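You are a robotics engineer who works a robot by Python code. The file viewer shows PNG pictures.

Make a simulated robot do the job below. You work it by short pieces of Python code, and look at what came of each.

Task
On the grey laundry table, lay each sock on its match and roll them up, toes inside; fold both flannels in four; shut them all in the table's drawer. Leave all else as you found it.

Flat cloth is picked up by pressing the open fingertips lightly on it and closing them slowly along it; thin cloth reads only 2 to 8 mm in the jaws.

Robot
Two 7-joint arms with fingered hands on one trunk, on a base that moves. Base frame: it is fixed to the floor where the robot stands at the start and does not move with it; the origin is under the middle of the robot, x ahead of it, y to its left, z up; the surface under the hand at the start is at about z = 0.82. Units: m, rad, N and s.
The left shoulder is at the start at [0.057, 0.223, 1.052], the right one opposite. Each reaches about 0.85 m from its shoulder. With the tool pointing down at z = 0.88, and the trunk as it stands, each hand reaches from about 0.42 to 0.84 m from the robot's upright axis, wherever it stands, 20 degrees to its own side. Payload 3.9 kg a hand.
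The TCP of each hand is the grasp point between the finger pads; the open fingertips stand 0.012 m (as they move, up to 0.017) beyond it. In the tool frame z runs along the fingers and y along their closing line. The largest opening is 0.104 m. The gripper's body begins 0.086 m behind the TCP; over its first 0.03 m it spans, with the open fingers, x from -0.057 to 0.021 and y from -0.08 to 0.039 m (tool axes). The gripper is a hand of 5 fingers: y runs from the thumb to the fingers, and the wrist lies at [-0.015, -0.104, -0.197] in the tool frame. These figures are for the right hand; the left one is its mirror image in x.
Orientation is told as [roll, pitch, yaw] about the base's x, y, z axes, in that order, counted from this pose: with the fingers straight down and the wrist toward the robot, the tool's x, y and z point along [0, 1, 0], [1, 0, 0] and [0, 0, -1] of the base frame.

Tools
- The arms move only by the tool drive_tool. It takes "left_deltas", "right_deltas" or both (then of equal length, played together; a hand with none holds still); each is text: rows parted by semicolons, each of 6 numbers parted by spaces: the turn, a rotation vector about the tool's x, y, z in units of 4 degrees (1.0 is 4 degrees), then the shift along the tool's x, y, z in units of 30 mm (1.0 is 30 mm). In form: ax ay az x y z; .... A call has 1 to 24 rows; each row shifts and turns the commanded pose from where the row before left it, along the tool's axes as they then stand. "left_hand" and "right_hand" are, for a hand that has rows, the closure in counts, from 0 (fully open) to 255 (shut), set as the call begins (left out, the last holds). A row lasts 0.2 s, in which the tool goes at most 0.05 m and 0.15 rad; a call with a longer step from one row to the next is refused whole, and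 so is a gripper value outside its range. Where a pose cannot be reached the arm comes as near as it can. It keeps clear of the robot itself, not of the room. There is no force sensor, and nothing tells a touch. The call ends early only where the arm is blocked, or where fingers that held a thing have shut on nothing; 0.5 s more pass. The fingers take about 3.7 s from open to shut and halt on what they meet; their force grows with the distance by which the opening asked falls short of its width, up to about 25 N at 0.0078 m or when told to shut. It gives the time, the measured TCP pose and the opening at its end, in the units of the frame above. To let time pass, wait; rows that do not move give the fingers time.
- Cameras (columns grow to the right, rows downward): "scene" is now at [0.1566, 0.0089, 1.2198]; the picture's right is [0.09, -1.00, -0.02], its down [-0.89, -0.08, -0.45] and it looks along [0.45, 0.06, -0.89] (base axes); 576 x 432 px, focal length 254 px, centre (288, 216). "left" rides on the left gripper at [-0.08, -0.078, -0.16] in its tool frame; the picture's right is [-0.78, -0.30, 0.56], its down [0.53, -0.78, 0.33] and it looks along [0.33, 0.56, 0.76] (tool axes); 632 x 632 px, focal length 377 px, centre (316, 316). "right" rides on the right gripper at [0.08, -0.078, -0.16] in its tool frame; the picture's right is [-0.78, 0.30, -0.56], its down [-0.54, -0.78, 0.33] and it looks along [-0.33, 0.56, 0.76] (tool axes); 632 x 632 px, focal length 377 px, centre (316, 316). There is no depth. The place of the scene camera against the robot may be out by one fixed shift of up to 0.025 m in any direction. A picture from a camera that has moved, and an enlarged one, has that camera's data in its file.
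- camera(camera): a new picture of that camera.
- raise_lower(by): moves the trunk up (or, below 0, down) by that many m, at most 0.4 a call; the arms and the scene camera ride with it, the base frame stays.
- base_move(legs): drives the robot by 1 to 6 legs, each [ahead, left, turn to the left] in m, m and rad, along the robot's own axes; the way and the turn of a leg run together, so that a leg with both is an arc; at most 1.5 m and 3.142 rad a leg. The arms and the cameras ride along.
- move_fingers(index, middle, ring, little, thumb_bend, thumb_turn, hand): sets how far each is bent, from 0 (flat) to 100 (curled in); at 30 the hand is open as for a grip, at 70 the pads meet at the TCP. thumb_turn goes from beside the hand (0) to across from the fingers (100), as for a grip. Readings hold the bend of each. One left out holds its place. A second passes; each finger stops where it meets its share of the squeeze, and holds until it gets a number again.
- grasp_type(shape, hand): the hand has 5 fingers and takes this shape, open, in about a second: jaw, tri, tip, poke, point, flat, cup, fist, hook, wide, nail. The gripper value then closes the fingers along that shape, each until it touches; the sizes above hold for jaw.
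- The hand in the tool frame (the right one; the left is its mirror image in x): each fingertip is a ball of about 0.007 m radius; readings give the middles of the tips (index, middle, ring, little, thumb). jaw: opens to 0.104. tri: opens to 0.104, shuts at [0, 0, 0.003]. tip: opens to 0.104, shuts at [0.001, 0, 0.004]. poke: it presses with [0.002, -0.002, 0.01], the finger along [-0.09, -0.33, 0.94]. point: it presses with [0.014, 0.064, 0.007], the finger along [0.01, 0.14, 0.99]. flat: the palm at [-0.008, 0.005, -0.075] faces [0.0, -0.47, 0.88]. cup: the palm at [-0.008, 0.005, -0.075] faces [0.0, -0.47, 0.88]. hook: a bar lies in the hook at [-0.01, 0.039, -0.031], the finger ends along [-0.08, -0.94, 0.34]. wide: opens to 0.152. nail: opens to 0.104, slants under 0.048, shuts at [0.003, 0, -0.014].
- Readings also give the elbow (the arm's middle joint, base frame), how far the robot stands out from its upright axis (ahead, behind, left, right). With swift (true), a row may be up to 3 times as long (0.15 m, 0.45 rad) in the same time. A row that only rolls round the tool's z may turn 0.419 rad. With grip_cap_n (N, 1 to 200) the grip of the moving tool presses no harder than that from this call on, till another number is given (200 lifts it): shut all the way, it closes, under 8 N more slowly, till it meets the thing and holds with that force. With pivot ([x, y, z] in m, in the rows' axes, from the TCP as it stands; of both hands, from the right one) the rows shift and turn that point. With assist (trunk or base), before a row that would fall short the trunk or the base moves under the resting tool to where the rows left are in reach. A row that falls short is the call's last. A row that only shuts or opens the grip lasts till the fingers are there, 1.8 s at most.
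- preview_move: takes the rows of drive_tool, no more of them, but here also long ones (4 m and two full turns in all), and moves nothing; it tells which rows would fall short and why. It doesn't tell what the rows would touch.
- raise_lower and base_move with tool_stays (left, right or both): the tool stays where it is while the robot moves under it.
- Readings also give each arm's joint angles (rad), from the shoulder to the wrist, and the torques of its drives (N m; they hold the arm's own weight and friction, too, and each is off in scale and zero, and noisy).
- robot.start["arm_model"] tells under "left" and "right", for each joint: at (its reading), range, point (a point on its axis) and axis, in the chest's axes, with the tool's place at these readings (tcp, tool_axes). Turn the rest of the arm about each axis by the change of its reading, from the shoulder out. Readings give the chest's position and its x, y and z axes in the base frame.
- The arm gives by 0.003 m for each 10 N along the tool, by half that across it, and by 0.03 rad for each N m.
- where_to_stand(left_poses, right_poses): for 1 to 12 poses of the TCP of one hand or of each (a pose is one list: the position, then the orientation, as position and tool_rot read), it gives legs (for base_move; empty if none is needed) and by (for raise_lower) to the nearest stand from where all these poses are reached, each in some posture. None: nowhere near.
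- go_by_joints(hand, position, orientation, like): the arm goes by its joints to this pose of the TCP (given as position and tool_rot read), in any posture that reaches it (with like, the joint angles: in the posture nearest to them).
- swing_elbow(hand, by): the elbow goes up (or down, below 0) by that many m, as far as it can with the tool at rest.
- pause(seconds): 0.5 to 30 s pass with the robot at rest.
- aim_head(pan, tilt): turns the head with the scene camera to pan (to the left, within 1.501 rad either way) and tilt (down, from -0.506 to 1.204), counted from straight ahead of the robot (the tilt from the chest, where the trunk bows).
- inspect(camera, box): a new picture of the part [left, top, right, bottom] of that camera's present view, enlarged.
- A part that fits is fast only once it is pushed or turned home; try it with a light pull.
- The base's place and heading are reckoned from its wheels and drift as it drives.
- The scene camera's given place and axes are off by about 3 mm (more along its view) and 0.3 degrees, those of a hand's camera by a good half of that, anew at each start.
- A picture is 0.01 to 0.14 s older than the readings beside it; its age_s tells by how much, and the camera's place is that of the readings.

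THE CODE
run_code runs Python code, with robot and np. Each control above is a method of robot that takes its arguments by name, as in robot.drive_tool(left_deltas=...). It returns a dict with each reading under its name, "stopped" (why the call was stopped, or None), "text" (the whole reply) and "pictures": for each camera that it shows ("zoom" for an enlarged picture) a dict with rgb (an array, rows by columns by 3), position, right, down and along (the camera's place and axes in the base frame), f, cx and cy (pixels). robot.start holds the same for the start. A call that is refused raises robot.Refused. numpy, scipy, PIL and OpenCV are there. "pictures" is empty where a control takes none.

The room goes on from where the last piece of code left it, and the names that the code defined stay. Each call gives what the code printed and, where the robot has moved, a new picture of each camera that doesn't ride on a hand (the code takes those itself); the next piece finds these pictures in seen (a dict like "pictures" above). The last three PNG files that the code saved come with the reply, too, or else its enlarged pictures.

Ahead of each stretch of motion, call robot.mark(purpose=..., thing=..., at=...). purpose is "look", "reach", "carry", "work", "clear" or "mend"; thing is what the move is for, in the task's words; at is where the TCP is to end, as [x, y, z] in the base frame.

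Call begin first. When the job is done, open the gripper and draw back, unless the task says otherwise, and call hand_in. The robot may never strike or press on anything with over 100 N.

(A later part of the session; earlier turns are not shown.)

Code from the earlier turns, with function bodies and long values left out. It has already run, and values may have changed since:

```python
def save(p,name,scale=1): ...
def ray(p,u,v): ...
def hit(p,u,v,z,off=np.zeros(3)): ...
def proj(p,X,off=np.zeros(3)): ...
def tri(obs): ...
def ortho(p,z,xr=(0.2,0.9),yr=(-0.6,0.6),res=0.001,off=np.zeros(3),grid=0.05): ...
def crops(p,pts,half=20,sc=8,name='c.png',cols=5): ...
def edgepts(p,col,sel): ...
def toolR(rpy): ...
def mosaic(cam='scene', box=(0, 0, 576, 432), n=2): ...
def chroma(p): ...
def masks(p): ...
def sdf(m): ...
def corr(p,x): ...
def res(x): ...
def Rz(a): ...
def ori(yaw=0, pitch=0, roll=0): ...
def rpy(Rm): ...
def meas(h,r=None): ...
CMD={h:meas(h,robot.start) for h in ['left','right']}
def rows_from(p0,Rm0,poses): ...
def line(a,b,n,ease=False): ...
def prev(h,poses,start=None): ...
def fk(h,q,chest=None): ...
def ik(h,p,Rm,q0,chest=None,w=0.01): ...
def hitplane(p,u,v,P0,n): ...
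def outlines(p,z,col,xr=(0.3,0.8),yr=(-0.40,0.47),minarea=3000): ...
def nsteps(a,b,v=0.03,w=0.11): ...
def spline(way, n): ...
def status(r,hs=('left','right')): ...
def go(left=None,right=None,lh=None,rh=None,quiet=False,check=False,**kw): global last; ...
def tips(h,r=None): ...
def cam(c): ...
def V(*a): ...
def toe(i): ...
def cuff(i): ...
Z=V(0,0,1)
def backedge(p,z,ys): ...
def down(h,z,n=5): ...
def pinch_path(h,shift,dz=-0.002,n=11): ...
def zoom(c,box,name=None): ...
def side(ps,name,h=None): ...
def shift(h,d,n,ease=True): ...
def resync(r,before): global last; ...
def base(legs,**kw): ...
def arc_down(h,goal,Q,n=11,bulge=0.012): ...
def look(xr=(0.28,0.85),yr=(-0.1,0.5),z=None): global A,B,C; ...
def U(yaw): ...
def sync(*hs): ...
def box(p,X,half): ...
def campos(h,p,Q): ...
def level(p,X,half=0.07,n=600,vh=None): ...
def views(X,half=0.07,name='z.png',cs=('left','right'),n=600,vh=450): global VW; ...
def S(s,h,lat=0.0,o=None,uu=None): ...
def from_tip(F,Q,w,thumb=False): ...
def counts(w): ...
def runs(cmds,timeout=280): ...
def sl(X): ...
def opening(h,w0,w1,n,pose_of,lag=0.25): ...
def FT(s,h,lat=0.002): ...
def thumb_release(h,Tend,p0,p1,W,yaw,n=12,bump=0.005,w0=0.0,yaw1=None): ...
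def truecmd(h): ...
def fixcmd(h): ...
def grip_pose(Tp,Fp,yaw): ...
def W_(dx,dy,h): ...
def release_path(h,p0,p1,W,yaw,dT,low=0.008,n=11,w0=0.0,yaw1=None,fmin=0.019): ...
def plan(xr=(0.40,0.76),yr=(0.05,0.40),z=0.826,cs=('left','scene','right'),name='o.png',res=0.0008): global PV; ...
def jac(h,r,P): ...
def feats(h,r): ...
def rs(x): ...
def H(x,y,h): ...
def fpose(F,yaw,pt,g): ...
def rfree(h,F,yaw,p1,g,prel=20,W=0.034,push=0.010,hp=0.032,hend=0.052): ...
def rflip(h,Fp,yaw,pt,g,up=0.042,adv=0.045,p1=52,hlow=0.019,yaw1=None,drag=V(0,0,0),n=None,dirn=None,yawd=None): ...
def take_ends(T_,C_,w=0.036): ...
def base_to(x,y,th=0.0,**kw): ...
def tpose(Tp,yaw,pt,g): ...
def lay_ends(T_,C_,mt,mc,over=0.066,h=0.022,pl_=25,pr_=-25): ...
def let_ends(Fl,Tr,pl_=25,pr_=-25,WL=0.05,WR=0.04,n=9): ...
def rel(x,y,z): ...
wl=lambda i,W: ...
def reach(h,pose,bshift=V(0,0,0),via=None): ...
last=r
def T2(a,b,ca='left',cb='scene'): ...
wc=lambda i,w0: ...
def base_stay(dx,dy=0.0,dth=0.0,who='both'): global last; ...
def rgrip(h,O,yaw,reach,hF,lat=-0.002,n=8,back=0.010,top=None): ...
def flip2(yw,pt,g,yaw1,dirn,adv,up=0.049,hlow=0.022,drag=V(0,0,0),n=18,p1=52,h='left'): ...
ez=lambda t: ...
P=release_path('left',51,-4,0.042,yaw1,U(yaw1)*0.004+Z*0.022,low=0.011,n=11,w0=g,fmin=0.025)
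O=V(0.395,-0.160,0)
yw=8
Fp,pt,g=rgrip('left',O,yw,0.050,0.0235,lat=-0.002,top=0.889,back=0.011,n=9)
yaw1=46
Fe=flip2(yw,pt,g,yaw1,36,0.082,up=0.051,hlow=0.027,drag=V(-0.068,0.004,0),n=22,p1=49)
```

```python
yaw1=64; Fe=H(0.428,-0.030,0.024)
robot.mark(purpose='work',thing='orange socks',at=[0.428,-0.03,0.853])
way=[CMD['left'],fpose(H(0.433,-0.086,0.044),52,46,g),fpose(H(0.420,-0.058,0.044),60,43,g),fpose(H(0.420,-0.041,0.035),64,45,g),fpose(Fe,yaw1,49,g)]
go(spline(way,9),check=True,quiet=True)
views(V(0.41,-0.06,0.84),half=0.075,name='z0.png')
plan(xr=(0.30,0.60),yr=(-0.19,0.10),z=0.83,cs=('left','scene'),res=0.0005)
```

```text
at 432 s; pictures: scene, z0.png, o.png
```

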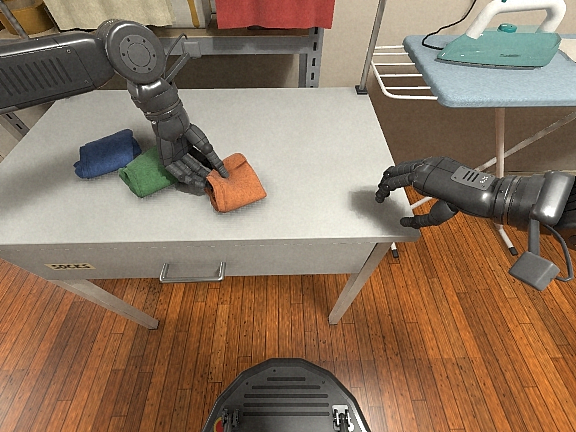

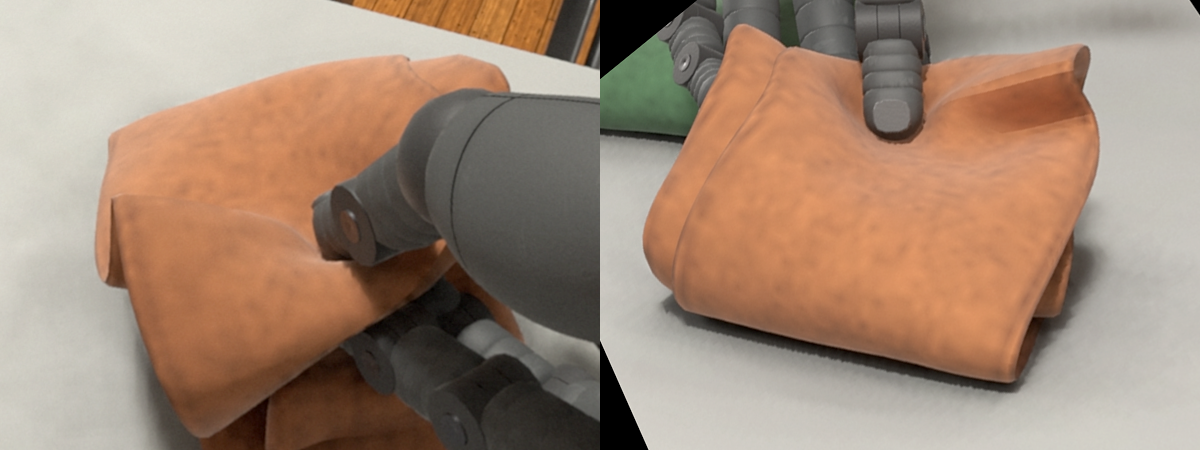

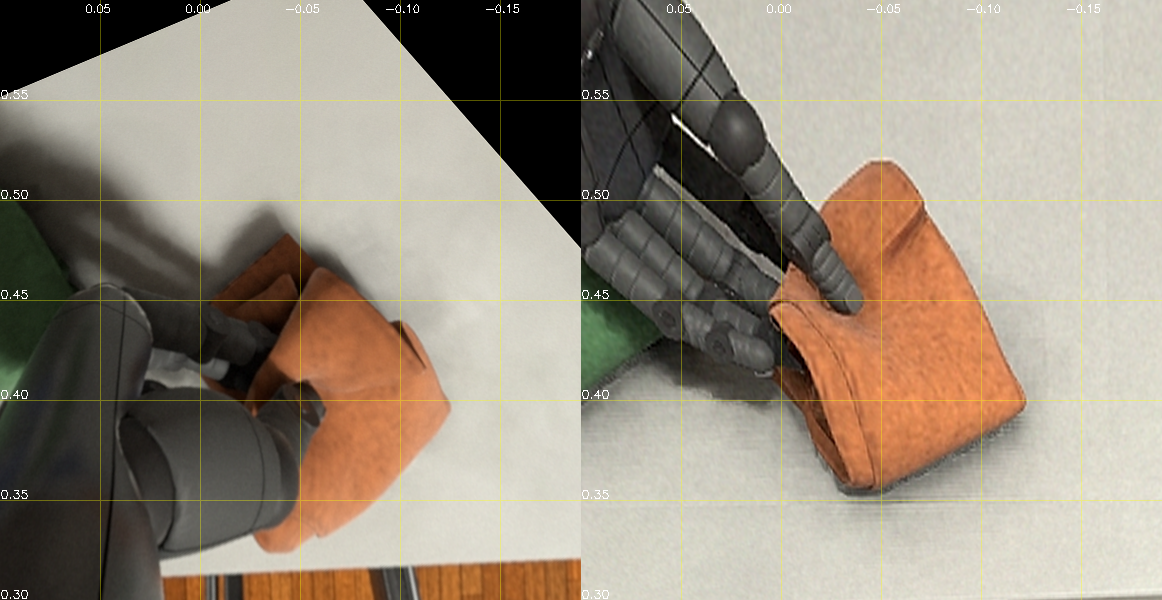

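```python
robot.mark(purpose='clear',thing='orange socks',at=[0.435,-0.02,0.892])
P=release_path('left',49,-4,0.040,64,U(45)*0.004+Z*0.024,low=0.012,n=11,w0=g,fmin=0.028)
go(P,None,counts(0.040),check=True,quiet=True)
views(V(0.41,-0.06,0.84),half=0.075,name='z0.png')
plan(xr=(0.30,0.62),yr=(-0.16,0.33),z=0.835,cs=('left','scene'),res=0.0007)
```

```text
at 435 s; pictures: scene, z0.png, o.png
```

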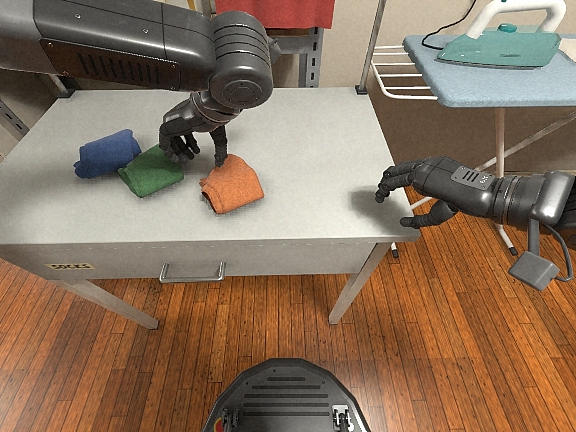

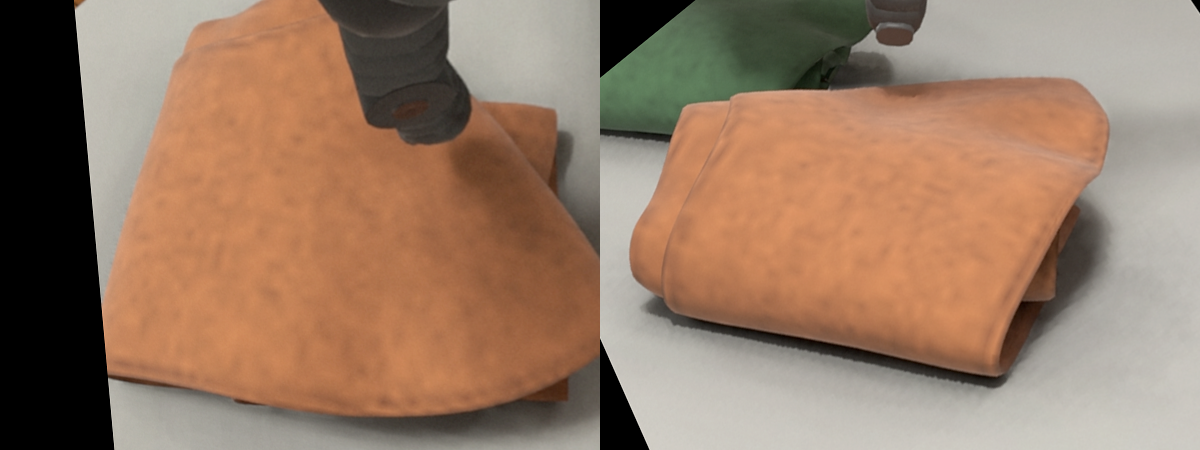

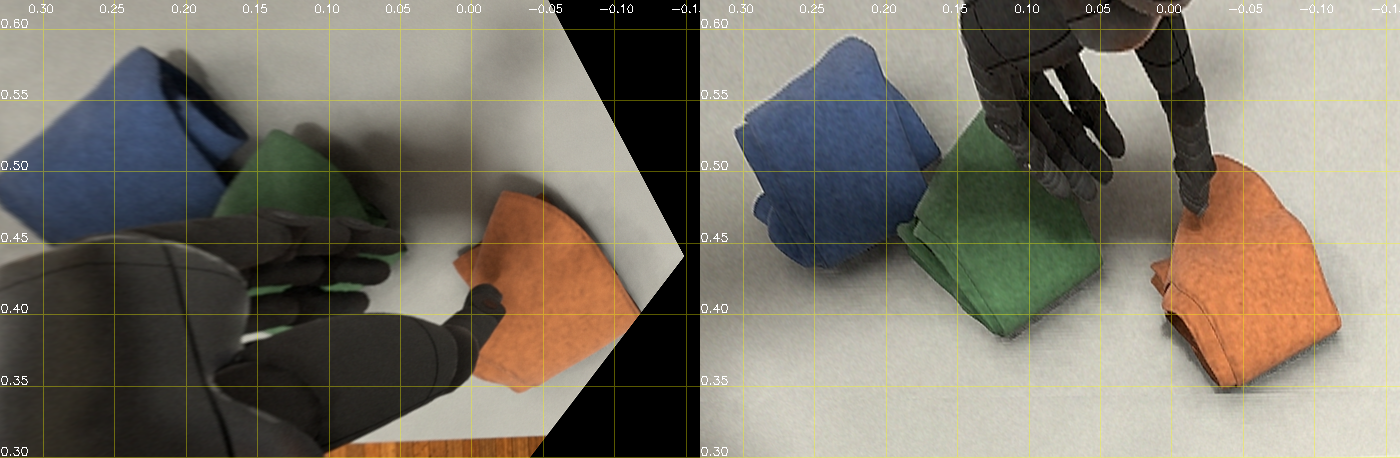

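```python
views(V(0.53,0.19,0.84),half=0.06,name='z0.png',cs=('left','right'),n=650,vh=520)
views(V(0.48,0.08,0.84),half=0.06,name='z1.png',cs=('scene','right'),n=650,vh=520)
side([cam('left'),cam('right')],'lr.png')
```

```text
at 435 s; pictures: z0.png, z1.png, lr.png
```

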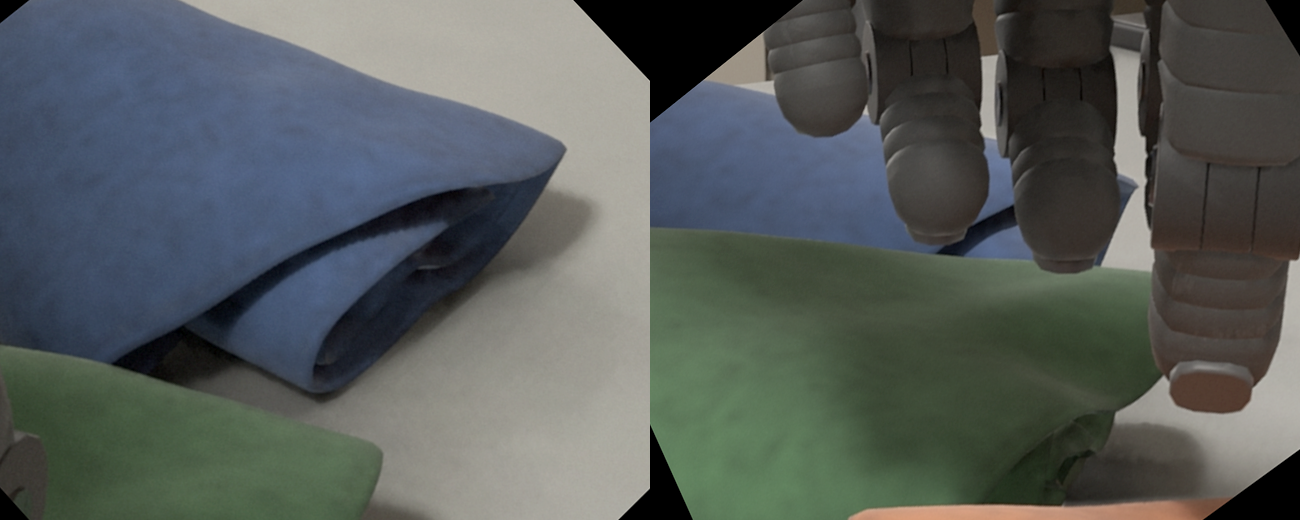

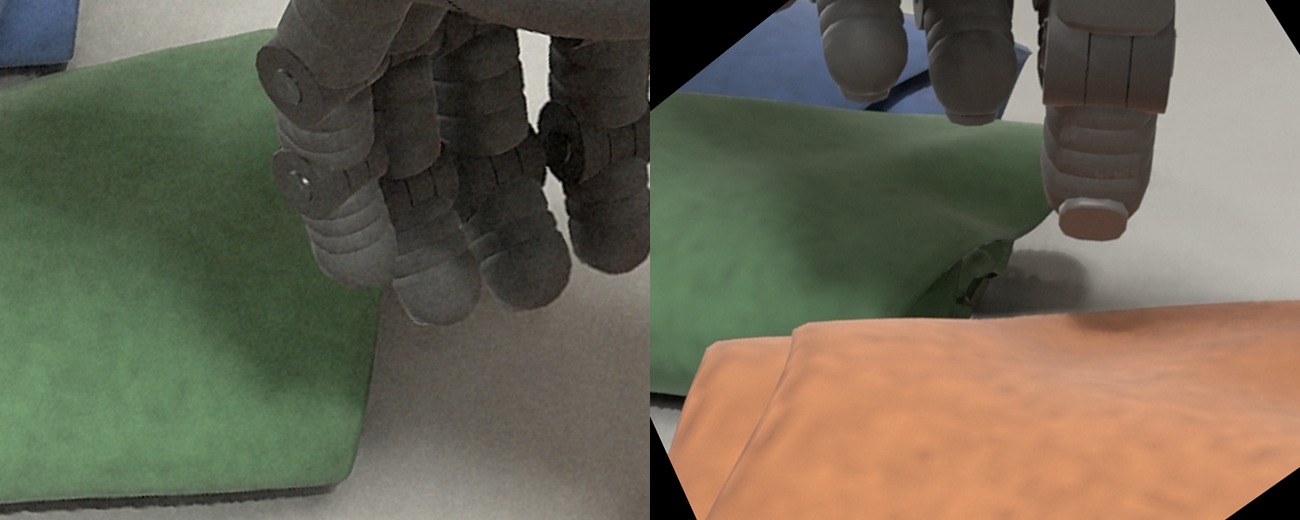

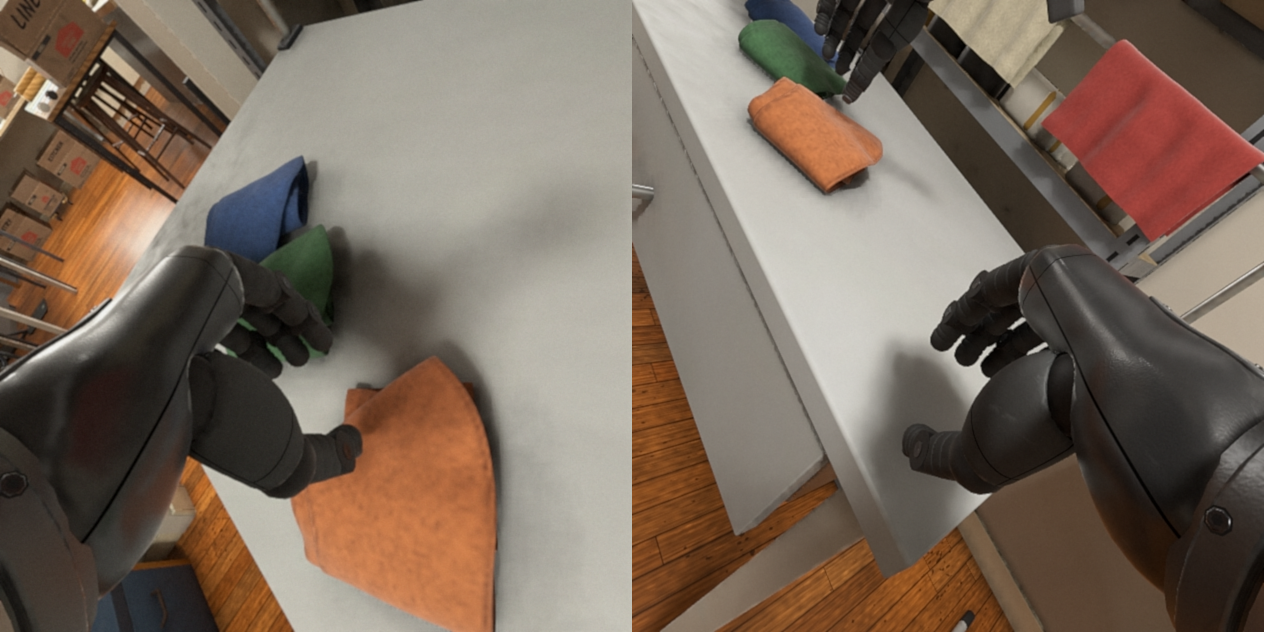

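```python
zt=0.8555
e0=(V(0.466,0.108,zt),ori(45,0))
sl_=[e0,(V(0.482,0.080,zt),ori(42,0)),(V(0.53,0.072,zt),ori(38,0)),(V(0.60,0.088,zt),ori(32,0)),(V(0.655,0.120,zt),ori(28,0))]
A=spline([CMD['left'],(V(0.462,0.095,0.886),ori(47,0)),e0],8); B=spline(sl_,14)
print(prev('left',A+B,CMD['left'])[:400])
for pt in (0,6,12): print(pt,reach('left',(V(0.675,0.135,0.85),ori(35,pt))))
for bs in (V(0.07,0,0),V(0.07,0.2,0)):
    for pt in (0,6,12): print(bs,pt,reach('left',(V(0.675,0.135,0.85),ori(35,pt)),bs))
```

```text
every row is in reach
left fingertips at the last pose, as now bent (base frame): [[0.683, 0.126, 0.852], [0.675, 0.141, 0.852], [0.668, 0.157, 0.856], [0.661, 0.171, 0.868], [0.631, 0.106, 0.853]]
0 every row is in reach
6 every row is in reach
12 left hand would fall short: row 3 (row 3: the arm is stretched; short by 0.012 m and 0.017 rad; the last pose is in reach with the trunk moved by -0.05 m; with assist the robot looks for a place from 
[0.07 0.   0.  ] 0 every row is in reach
[0.07 0.   0.  ] 6 every row is in reach
[0.07 0.   0.  ] 12 every row is in reach
[0.07 0.2  0.  ] 0 every row is in reach
[0.07 0.2  0.  ] 6 every row is in reach
[0.07 0.2  0.  ] 12 every row is in reach
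at 435 s; pictures: scene
```

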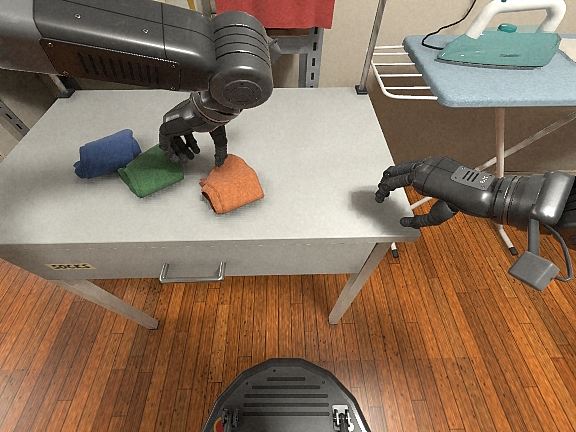

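```python
robot.mark(purpose='mend',thing='green socks',at=[0.655,0.12,zt])
go(A,quiet=True)
go(B)
views(V(0.66,0.125,0.84),half=0.075,name='z0.png')
plan(xr=(0.33,0.78),yr=(-0.10,0.33),z=0.83,cs=('left','scene'),res=0.0007)
```

```text
left pos [0.6557 0.1191 0.8553] err mm [ 0.7 -0.9 -0.2] rot err deg 0.36 rpy [ 0.3  0.1 28.2] w 0.0415 bend [55.0, 55.0, 55.0, 55.0, 53.0, 100.0] q [1.915, 0.447, -1.986, 0.942, 1.323, -1.052, 1.117] tq [21.93, -0.8, 4.49, -2.98, -0.73, 0.46, 0.12]
at 442 s; pictures: scene, z0.png, o.png
```

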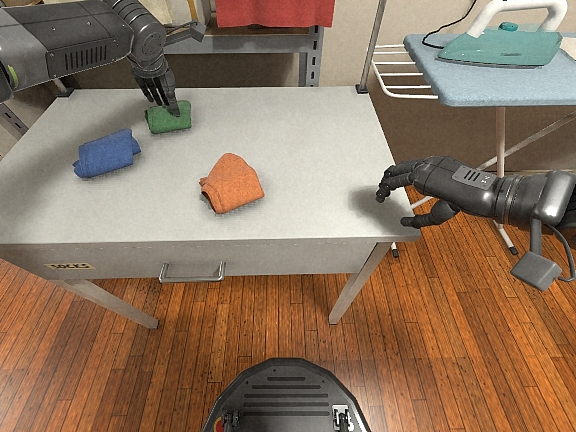

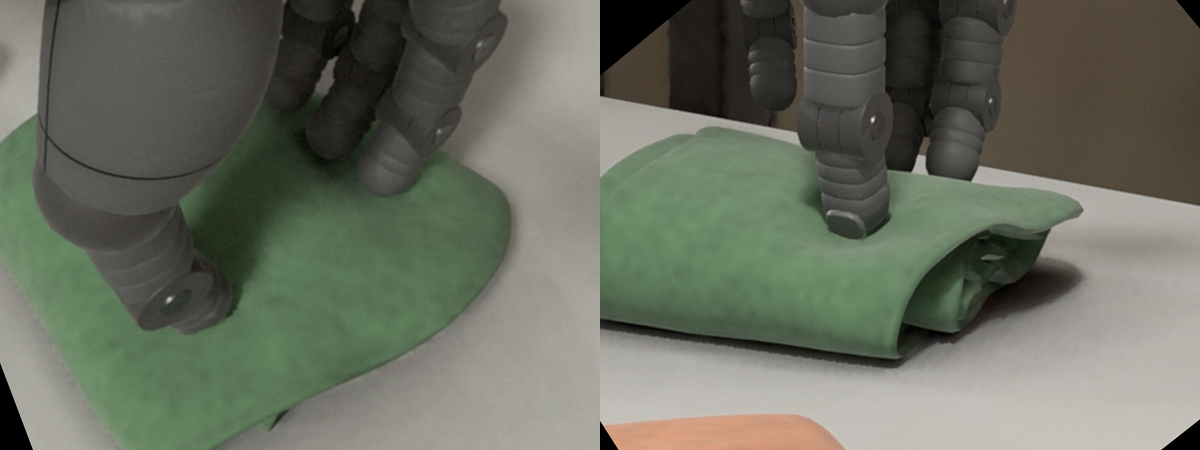

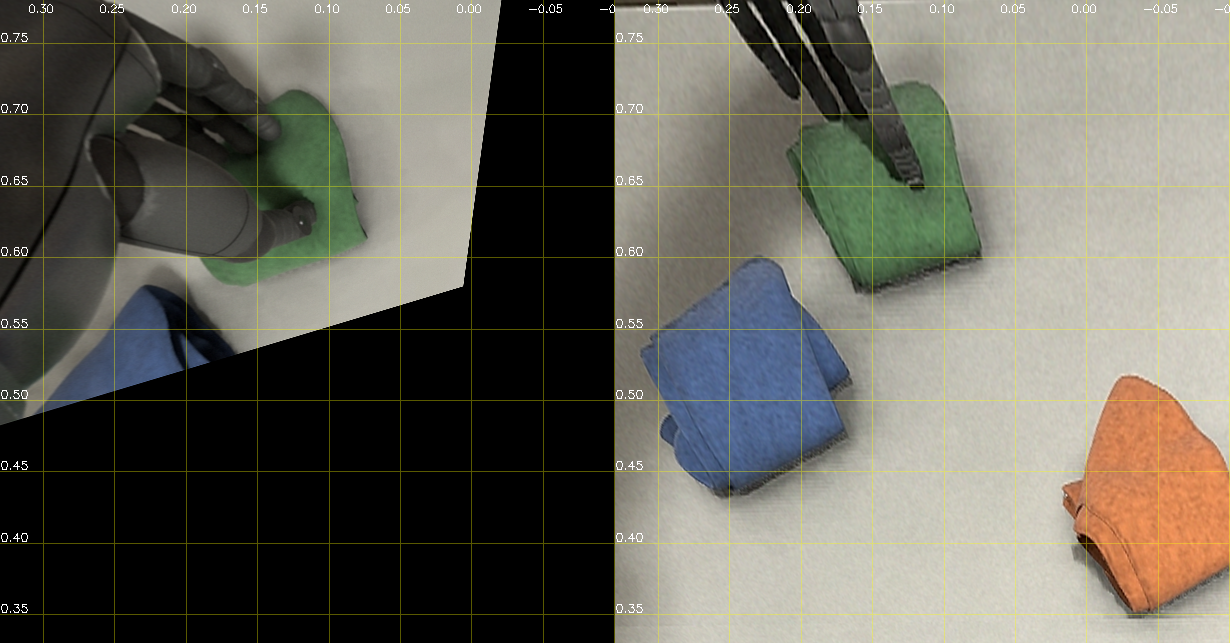

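```python
yw=30; uu=U(yw); E=V(0.692,0.146,0)   # far edge of the roll
Fp=S(0.012,0.0195,-0.002,E,uu); Tp=S(-0.044,0.0265,-0.002,E,uu)
c,Q,w,pt=grip_pose(Tp,Fp,yw); print(c,w,pt)
robot.mark(purpose='mend',thing='green socks',at=[float(x) for x in c])
a=CMD['left'][0]
way=[CMD['left'],(a+Z*0.014+uu*0.004,ori(29,2)),(c+Z*0.018,Q),(c,Q)]
go(spline(way,7),None,counts(w),check=True,quiet=True)
views(V(0.68,0.14,0.84),half=0.06,name='z0.png')
go(line(CMD['left'],(c-Q[:,1]*(w-0.010)/2,Q),int(np.ceil(w/0.028/0.2))+1),None,255)
T=tips('left'); g=max(0,np.linalg.norm((T[:2].mean(0)-T[4]))-0.014); print(g)
views(V(0.66,0.13,0.84),half=0.065,name='z.png')
```

```text
[0.67951955 0.13648501 0.84697297] 0.042435804238089854 7.125016348901804
left pos [0.6663 0.1272 0.8496] err mm [ 0.7 -1.2  0.6] rot err deg 0.26 rpy [ 0.2  7.  30. ] w 0.0 bend [69.0, 70.0, 71.0, 72.0, 70.0, 100.0] q [1.833, 0.332, -1.876, 0.602, 1.456, -1.127, 0.86] tq [21.48, -1.03, 3.32, -2.8, -0.32, 0.39, 0.04]
0.00507688391745365
at 448 s; pictures: scene, z0.png, z.png
```

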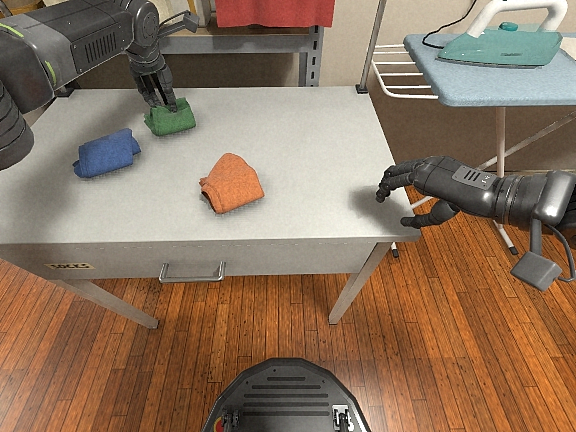

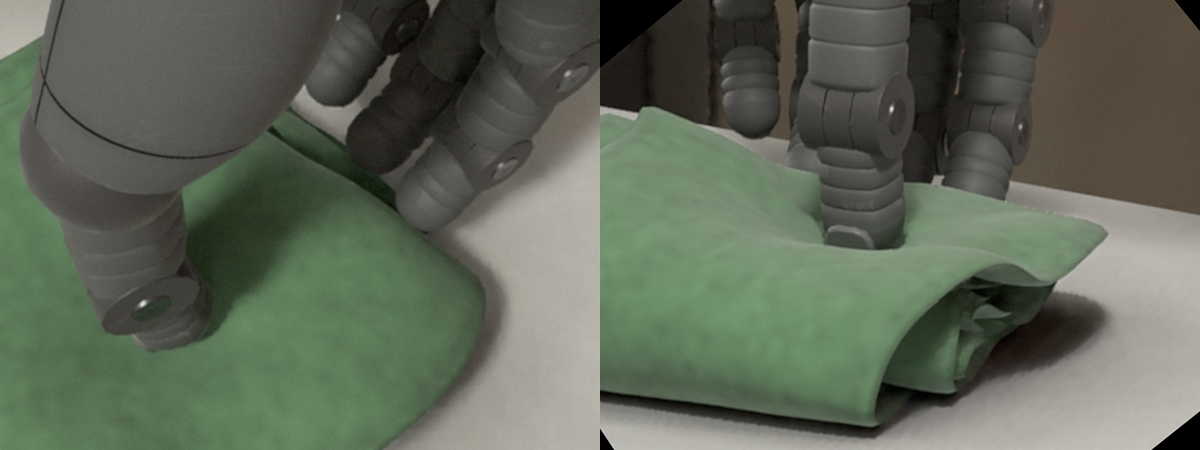

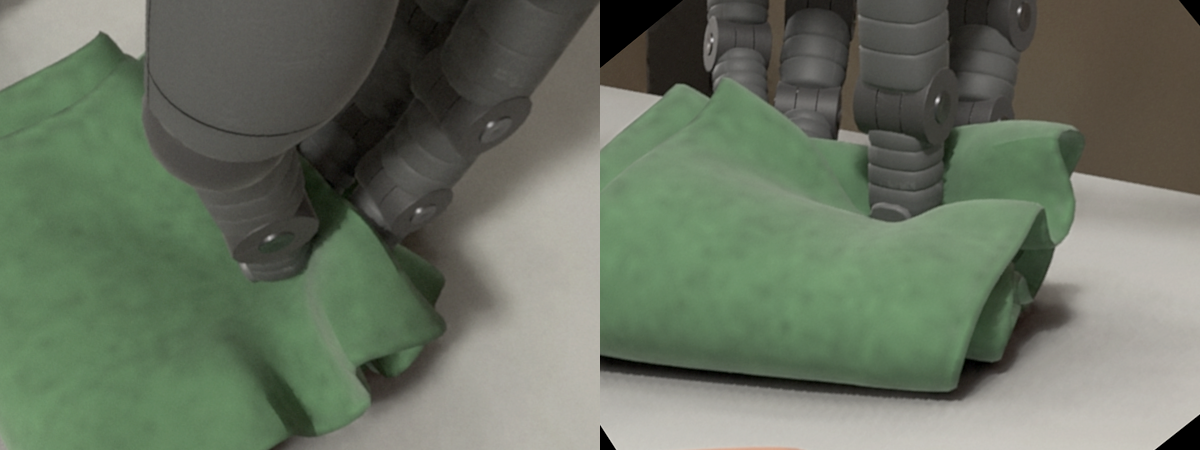

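```python
robot.mark(purpose='mend',thing='green socks',at=[0.525,0.062,0.85])
way=[CMD['left'],tpose(H(0.645,0.120,0.070),26,-3,g),tpose(H(0.595,0.098,0.090),16,-14,g),tpose(H(0.545,0.074,0.062),4,-24,g),tpose(H(0.518,0.061,0.022),-4,-28,g)]
go(spline(way,15),check=True,quiet=True)
print(last['left_bend'])
views(V(0.56,0.08,0.84),half=0.09,name='z0.png')
plan(xr=(0.33,0.78),yr=(-0.10,0.28),z=0.83,cs=('left','scene'),res=0.0007)
```

```text
[68.0, 68.0, 72.0, 72.0, 70.0, 100.0]
at 452 s; pictures: scene, z0.png, o.png
```

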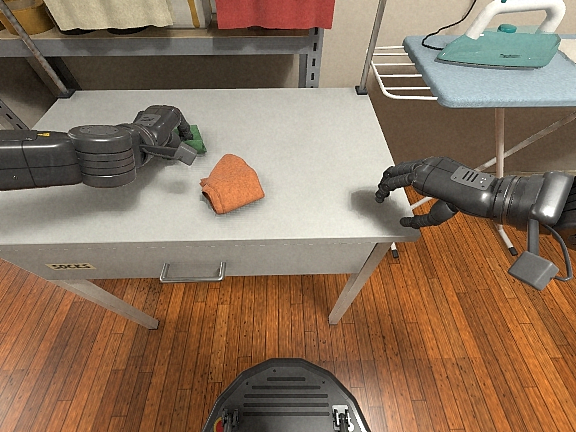

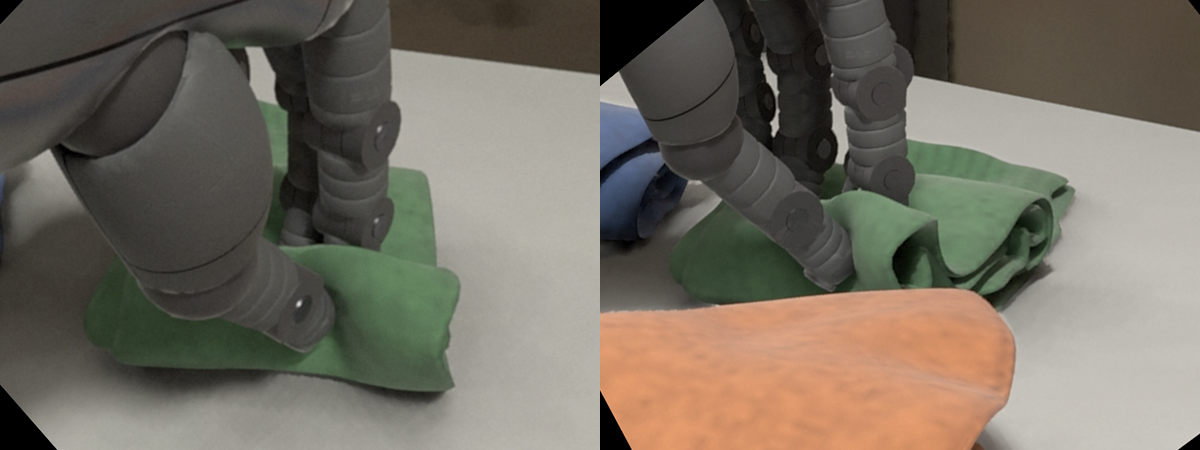

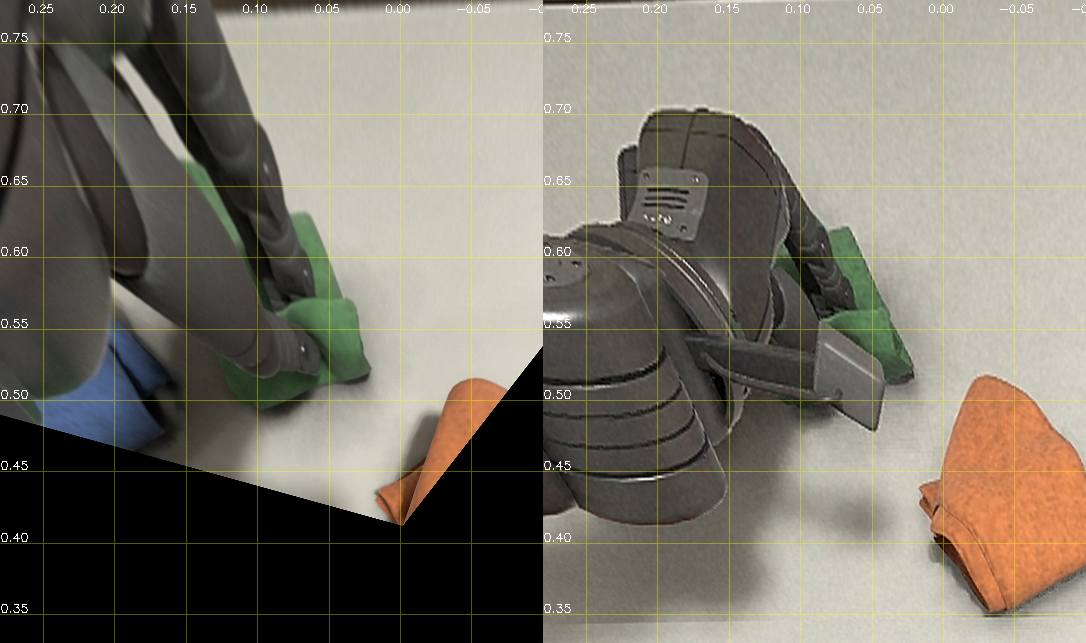

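```python
T_=tips('left'); F_=T_[:2].mean(0); print(F_)
P=[]
for i in range(1,10):
    t=i/9; wv=min(0.042,g+max(0,0.028*(0.2*i-0.1)))
    P.append(fpose(F_+U(0)*0.045*max(0,t-0.35)/0.65+Z*(0.004*min(1,3*t)+0.030*ez(max(0,(t-0.2)/0.8))),-4+8*t,-28+26*ez(t),wv))
go(P,None,counts(0.042),check=True,quiet=True)
print(tips('left').round(3))
views(V(0.55,0.07,0.84),half=0.08,name='z0.png')
plan(xr=(0.40,0.74),yr=(-0.06,0.22),z=0.83,cs=('left','scene'),res=0.0005)
```

```text
[0.53425575 0.05932707 0.84653307]
[[0.58  0.052 0.881]
 [0.579 0.069 0.88 ]
 [0.579 0.085 0.885]
 [0.58  0.101 0.897]
 [0.522 0.053 0.88 ]]
at 455 s; pictures: scene, z0.png, o.png
```

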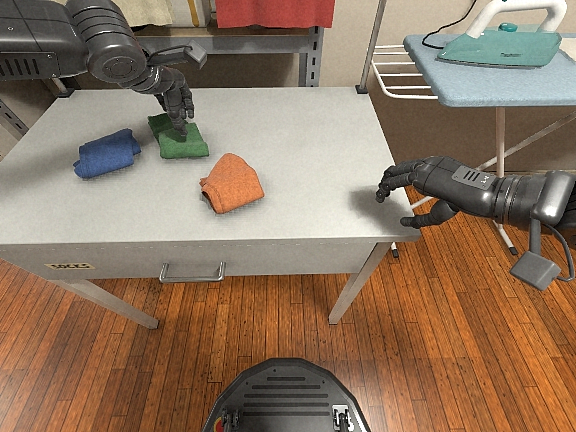

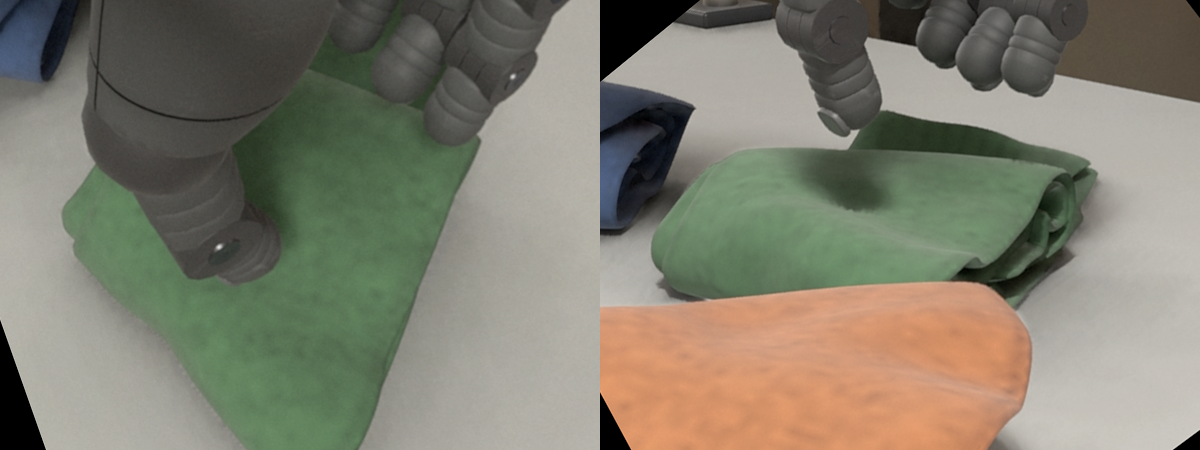

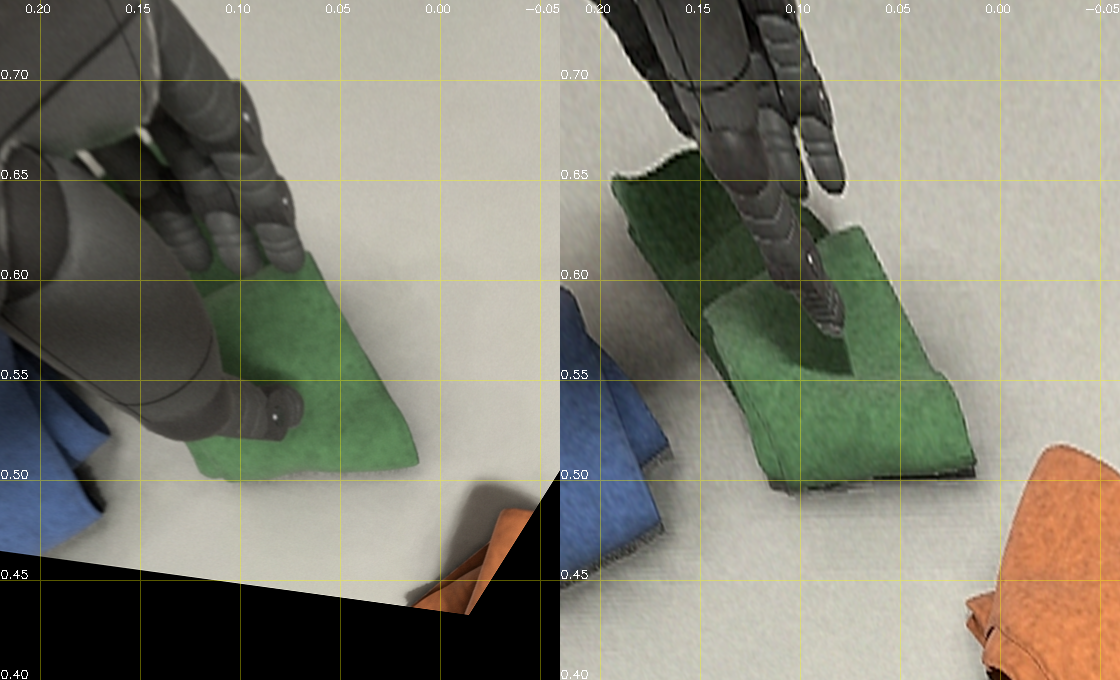

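```python
yw=22; uu=U(yw); E=V(0.586,0.097,0)
Fp=S(0.013,0.0175,-0.004,E,uu); Tp=S(-0.042,0.0255,-0.004,E,uu)
c,Q,w,pt=grip_pose(Tp,Fp,yw); print(c,w,pt)
robot.mark(purpose='mend',thing='green socks',at=[float(x) for x in c])
way=[CMD['left'],(V(c[0],c[1],0.874),Q),(c,Q)]
go(spline(way,8),None,counts(w),check=True,quiet=True)
go(line(CMD['left'],(c-Q[:,1]*(w-0.012)/2,Q),int(np.ceil(w/0.028/0.2))+1),None,255)
T=tips('left'); g=max(0,np.linalg.norm((T[:2].mean(0)-T[4]))-0.014); print(g)
views(V(0.56,0.08,0.84),half=0.065,name='z.png')
```

```text
[0.57452137 0.08804819 0.84546355] 0.04157877292636105 8.275892827075202
left pos [0.5625 0.0817 0.8478] err mm [ 1.5 -0.9  0.2] rot err deg 0.15 rpy [ 0.1  8.3 22.1] w 0.0 bend [68.0, 70.0, 71.0, 72.0, 69.0, 100.0] q [2.094, 0.579, -2.161, 1.389, 1.454, -1.049, 1.237] tq [19.02, -1.86, 5.57, -3.36, -0.46, 0.2, 0.03]
0.004635584240908512
at 460 s; pictures: scene, z.png
```

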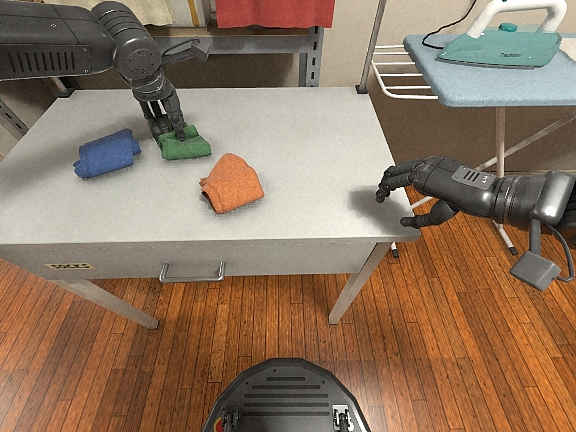

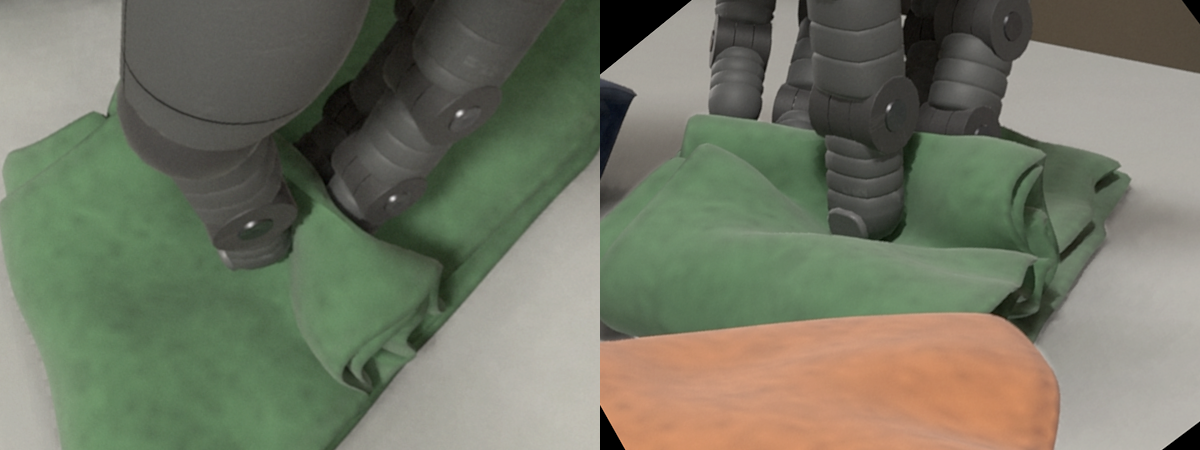

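```python
robot.mark(purpose='mend',thing='green socks',at=[0.435,0.085,0.848])
way=[CMD['left'],tpose(H(0.542,0.077,0.060),14,-2,g),tpose(H(0.500,0.072,0.076),0,-12,g),tpose(H(0.452,0.080,0.054),-14,-21,g),tpose(H(0.424,0.090,0.019),-20,-25,g)]
go(spline(way,14),check=True,quiet=True)
views(V(0.46,0.08,0.84),half=0.08,name='z0.png')
T_=tips('left'); F_=T_[:2].mean(0); P=[]
for i in range(1,10):
    t=i/9; wv=min(0.042,g+max(0,0.028*(0.2*i-0.1)))
    P.append(fpose(F_+U(-20)*0.040*max(0,t-0.35)/0.65+Z*(0.004*min(1,3*t)+0.034*ez(max(0,(t-0.15)/0.85))),-20,-25+23*ez(t),wv))
go(P,None,counts(0.042),check=True,quiet=True)
views(V(0.46,0.08,0.84),half=0.08,name='z.png')
plan(xr=(0.34,0.70),yr=(-0.06,0.22),z=0.83,cs=('left','scene'),res=0.0005)
```

```text
at 467 s; pictures: scene, z0.png, z.png, o.png
```

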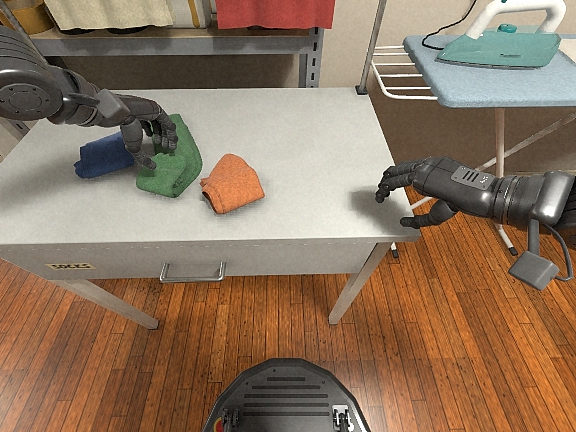

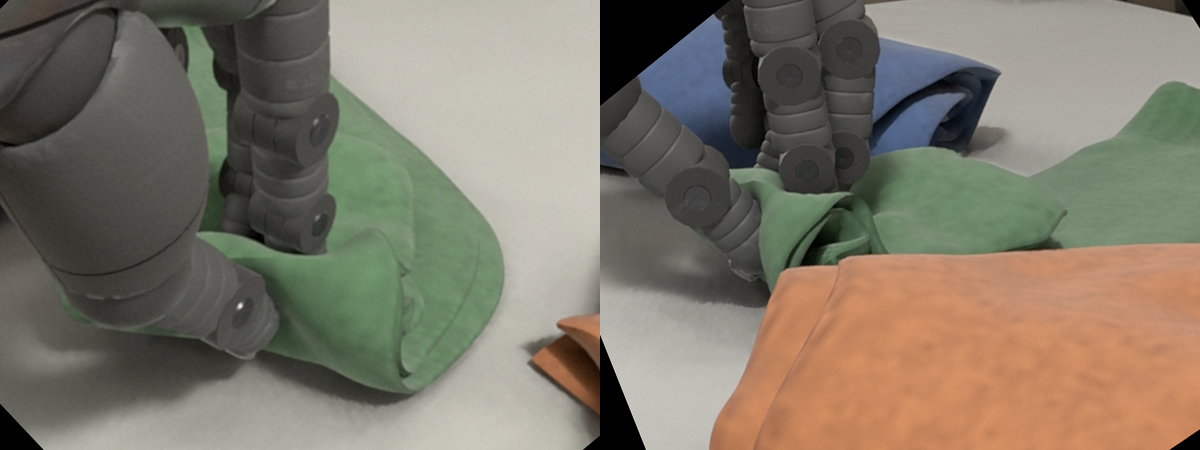

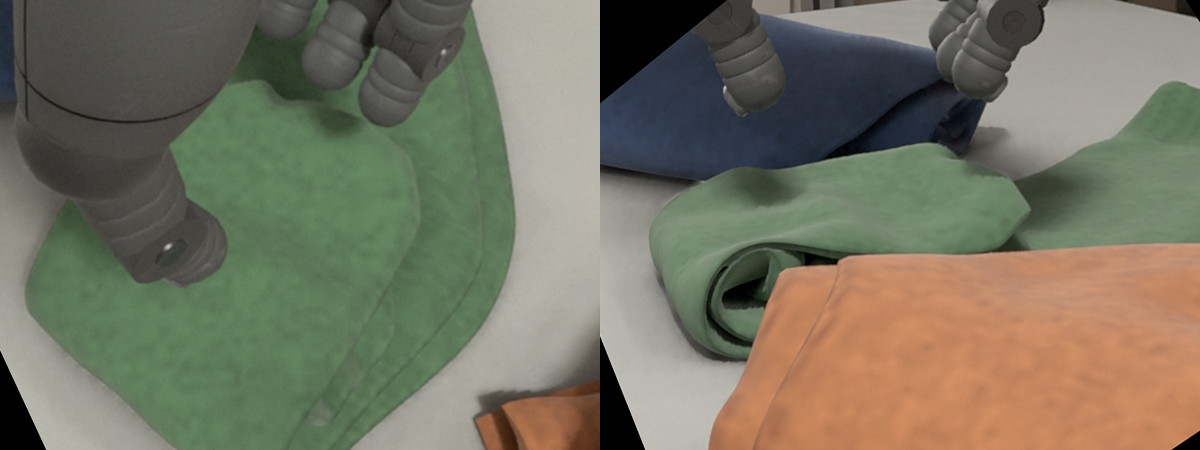

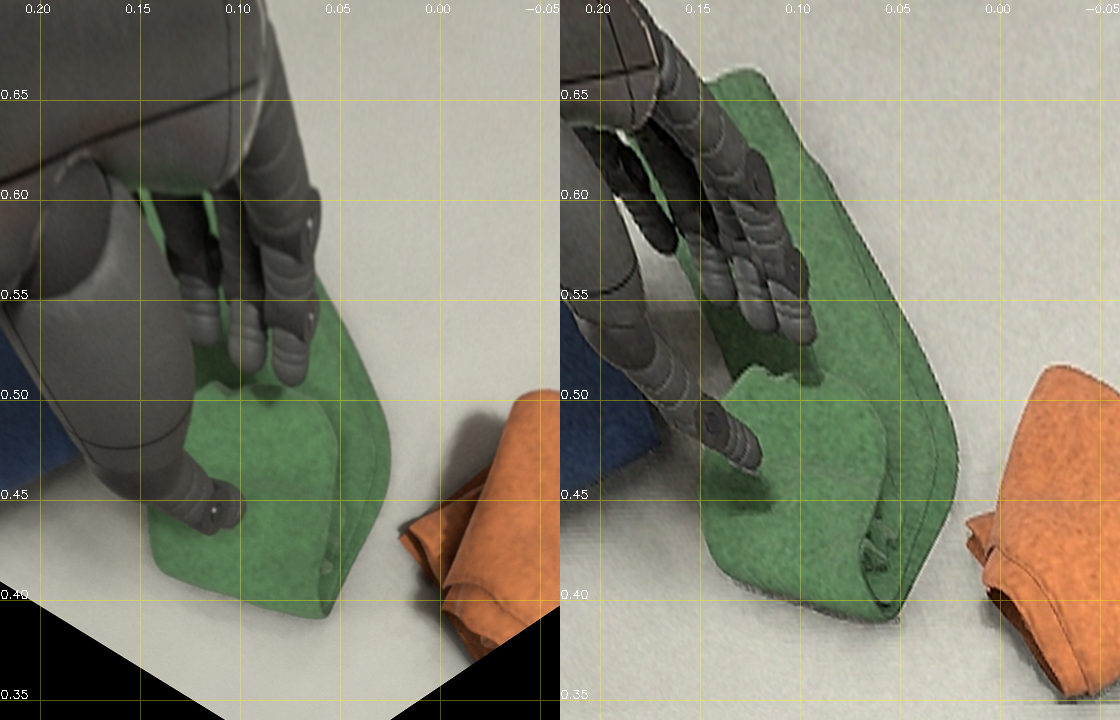

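```python
views(V(0.425,0.062,0.838),half=0.035,name='z.png',cs=('scene','right'),n=650,vh=520)
views(V(0.47,0.085,0.838),half=0.05,name='z0.png',cs=('scene','left'),n=650,vh=520)
```

```text
at 467 s; pictures: z.png, z0.png
```

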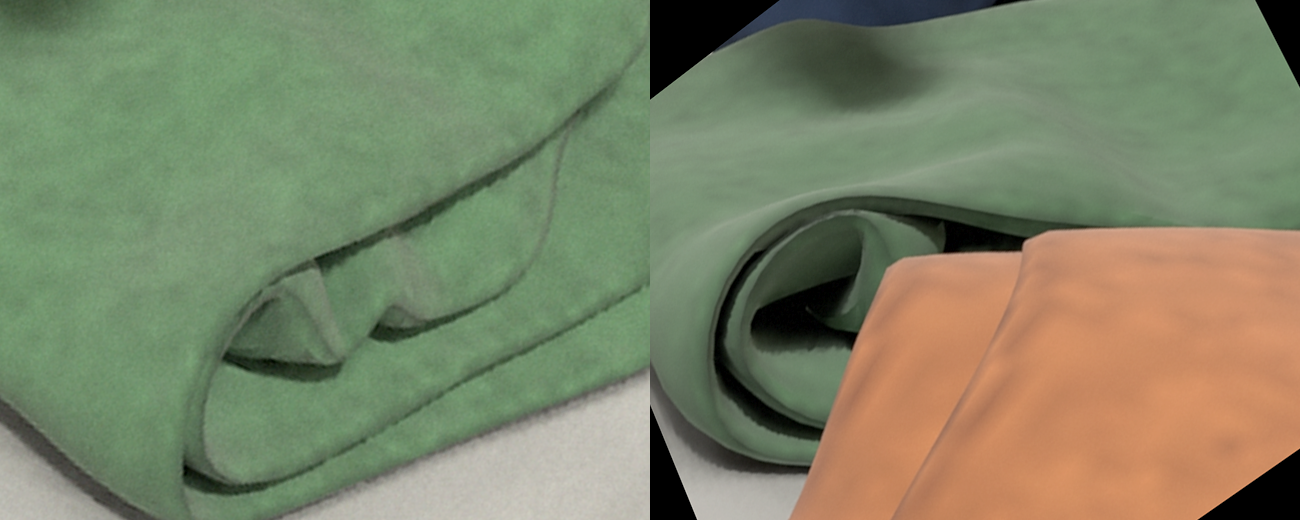

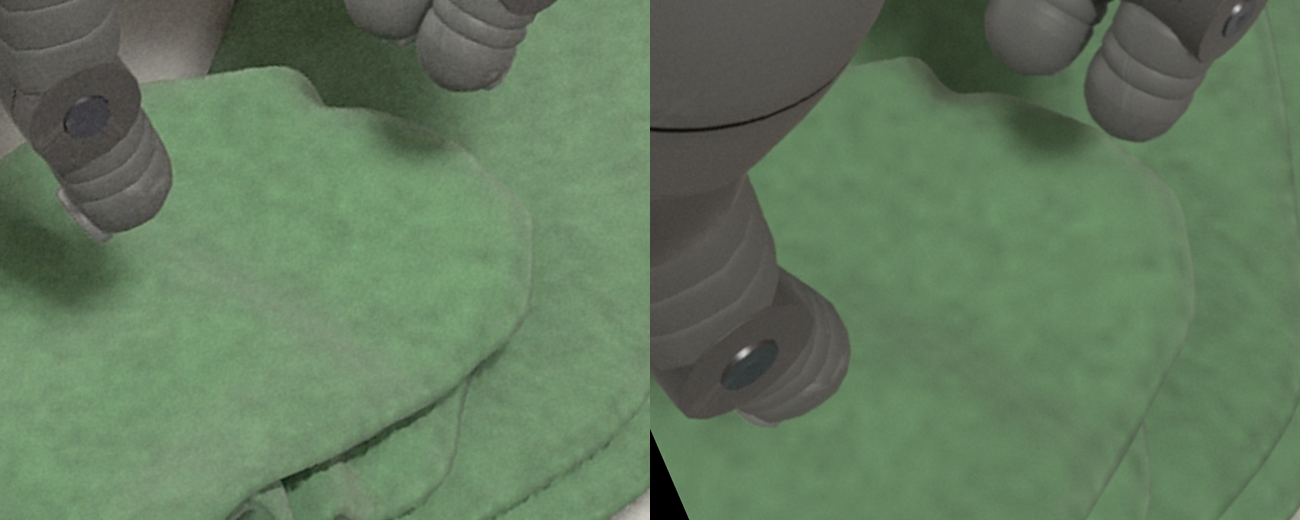

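```python
yw=-16; O=V(0.402,0.100,0); T0=O; u=U(yw)
Tp=S(0.022,0.0205,-0.004); Fp=S(0.079,0.0178,-0.004)
c,Q,w,pt=grip_pose(Tp,Fp,yw); print(c,w,pt)
robot.mark(purpose='mend',thing='green socks',at=[float(x) for x in c])
go(spline([CMD['left'],(V(c[0],c[1],0.868),Q),(c,Q)],6),None,counts(w),check=True,quiet=True)
go(line(CMD['left'],(c-Q[:,1]*0.004,Q),int(np.ceil(w/0.028/0.2))+1),None,255)
T=tips('left'); g=max(0,np.linalg.norm((T[:2].mean(0)-T[4]))-0.014); print(g)
views(S(0.04,0.015),half=0.055,name='z.png',cs=('left','scene','right'),n=500,vh=420)
```

```text
[0.44960035 0.08218962 0.84314608] 0.04306391153785379 2.7119834674448673
left pos [0.4482 0.0827 0.8438] err mm [ 2.4 -0.6  0.5] rot err deg 0.35 rpy [ -0.3   2.7 -16.2] w 0.0 bend [68.0, 70.0, 71.0, 72.0, 70.0, 100.0] q [2.189, 0.995, -2.173, 1.939, 1.309, -0.806, 0.771] tq [14.14, -3.54, 6.26, -1.82, -0.39, 0.4, 0.06]
0.0015924661295126721
at 473 s; pictures: scene, z.png
```

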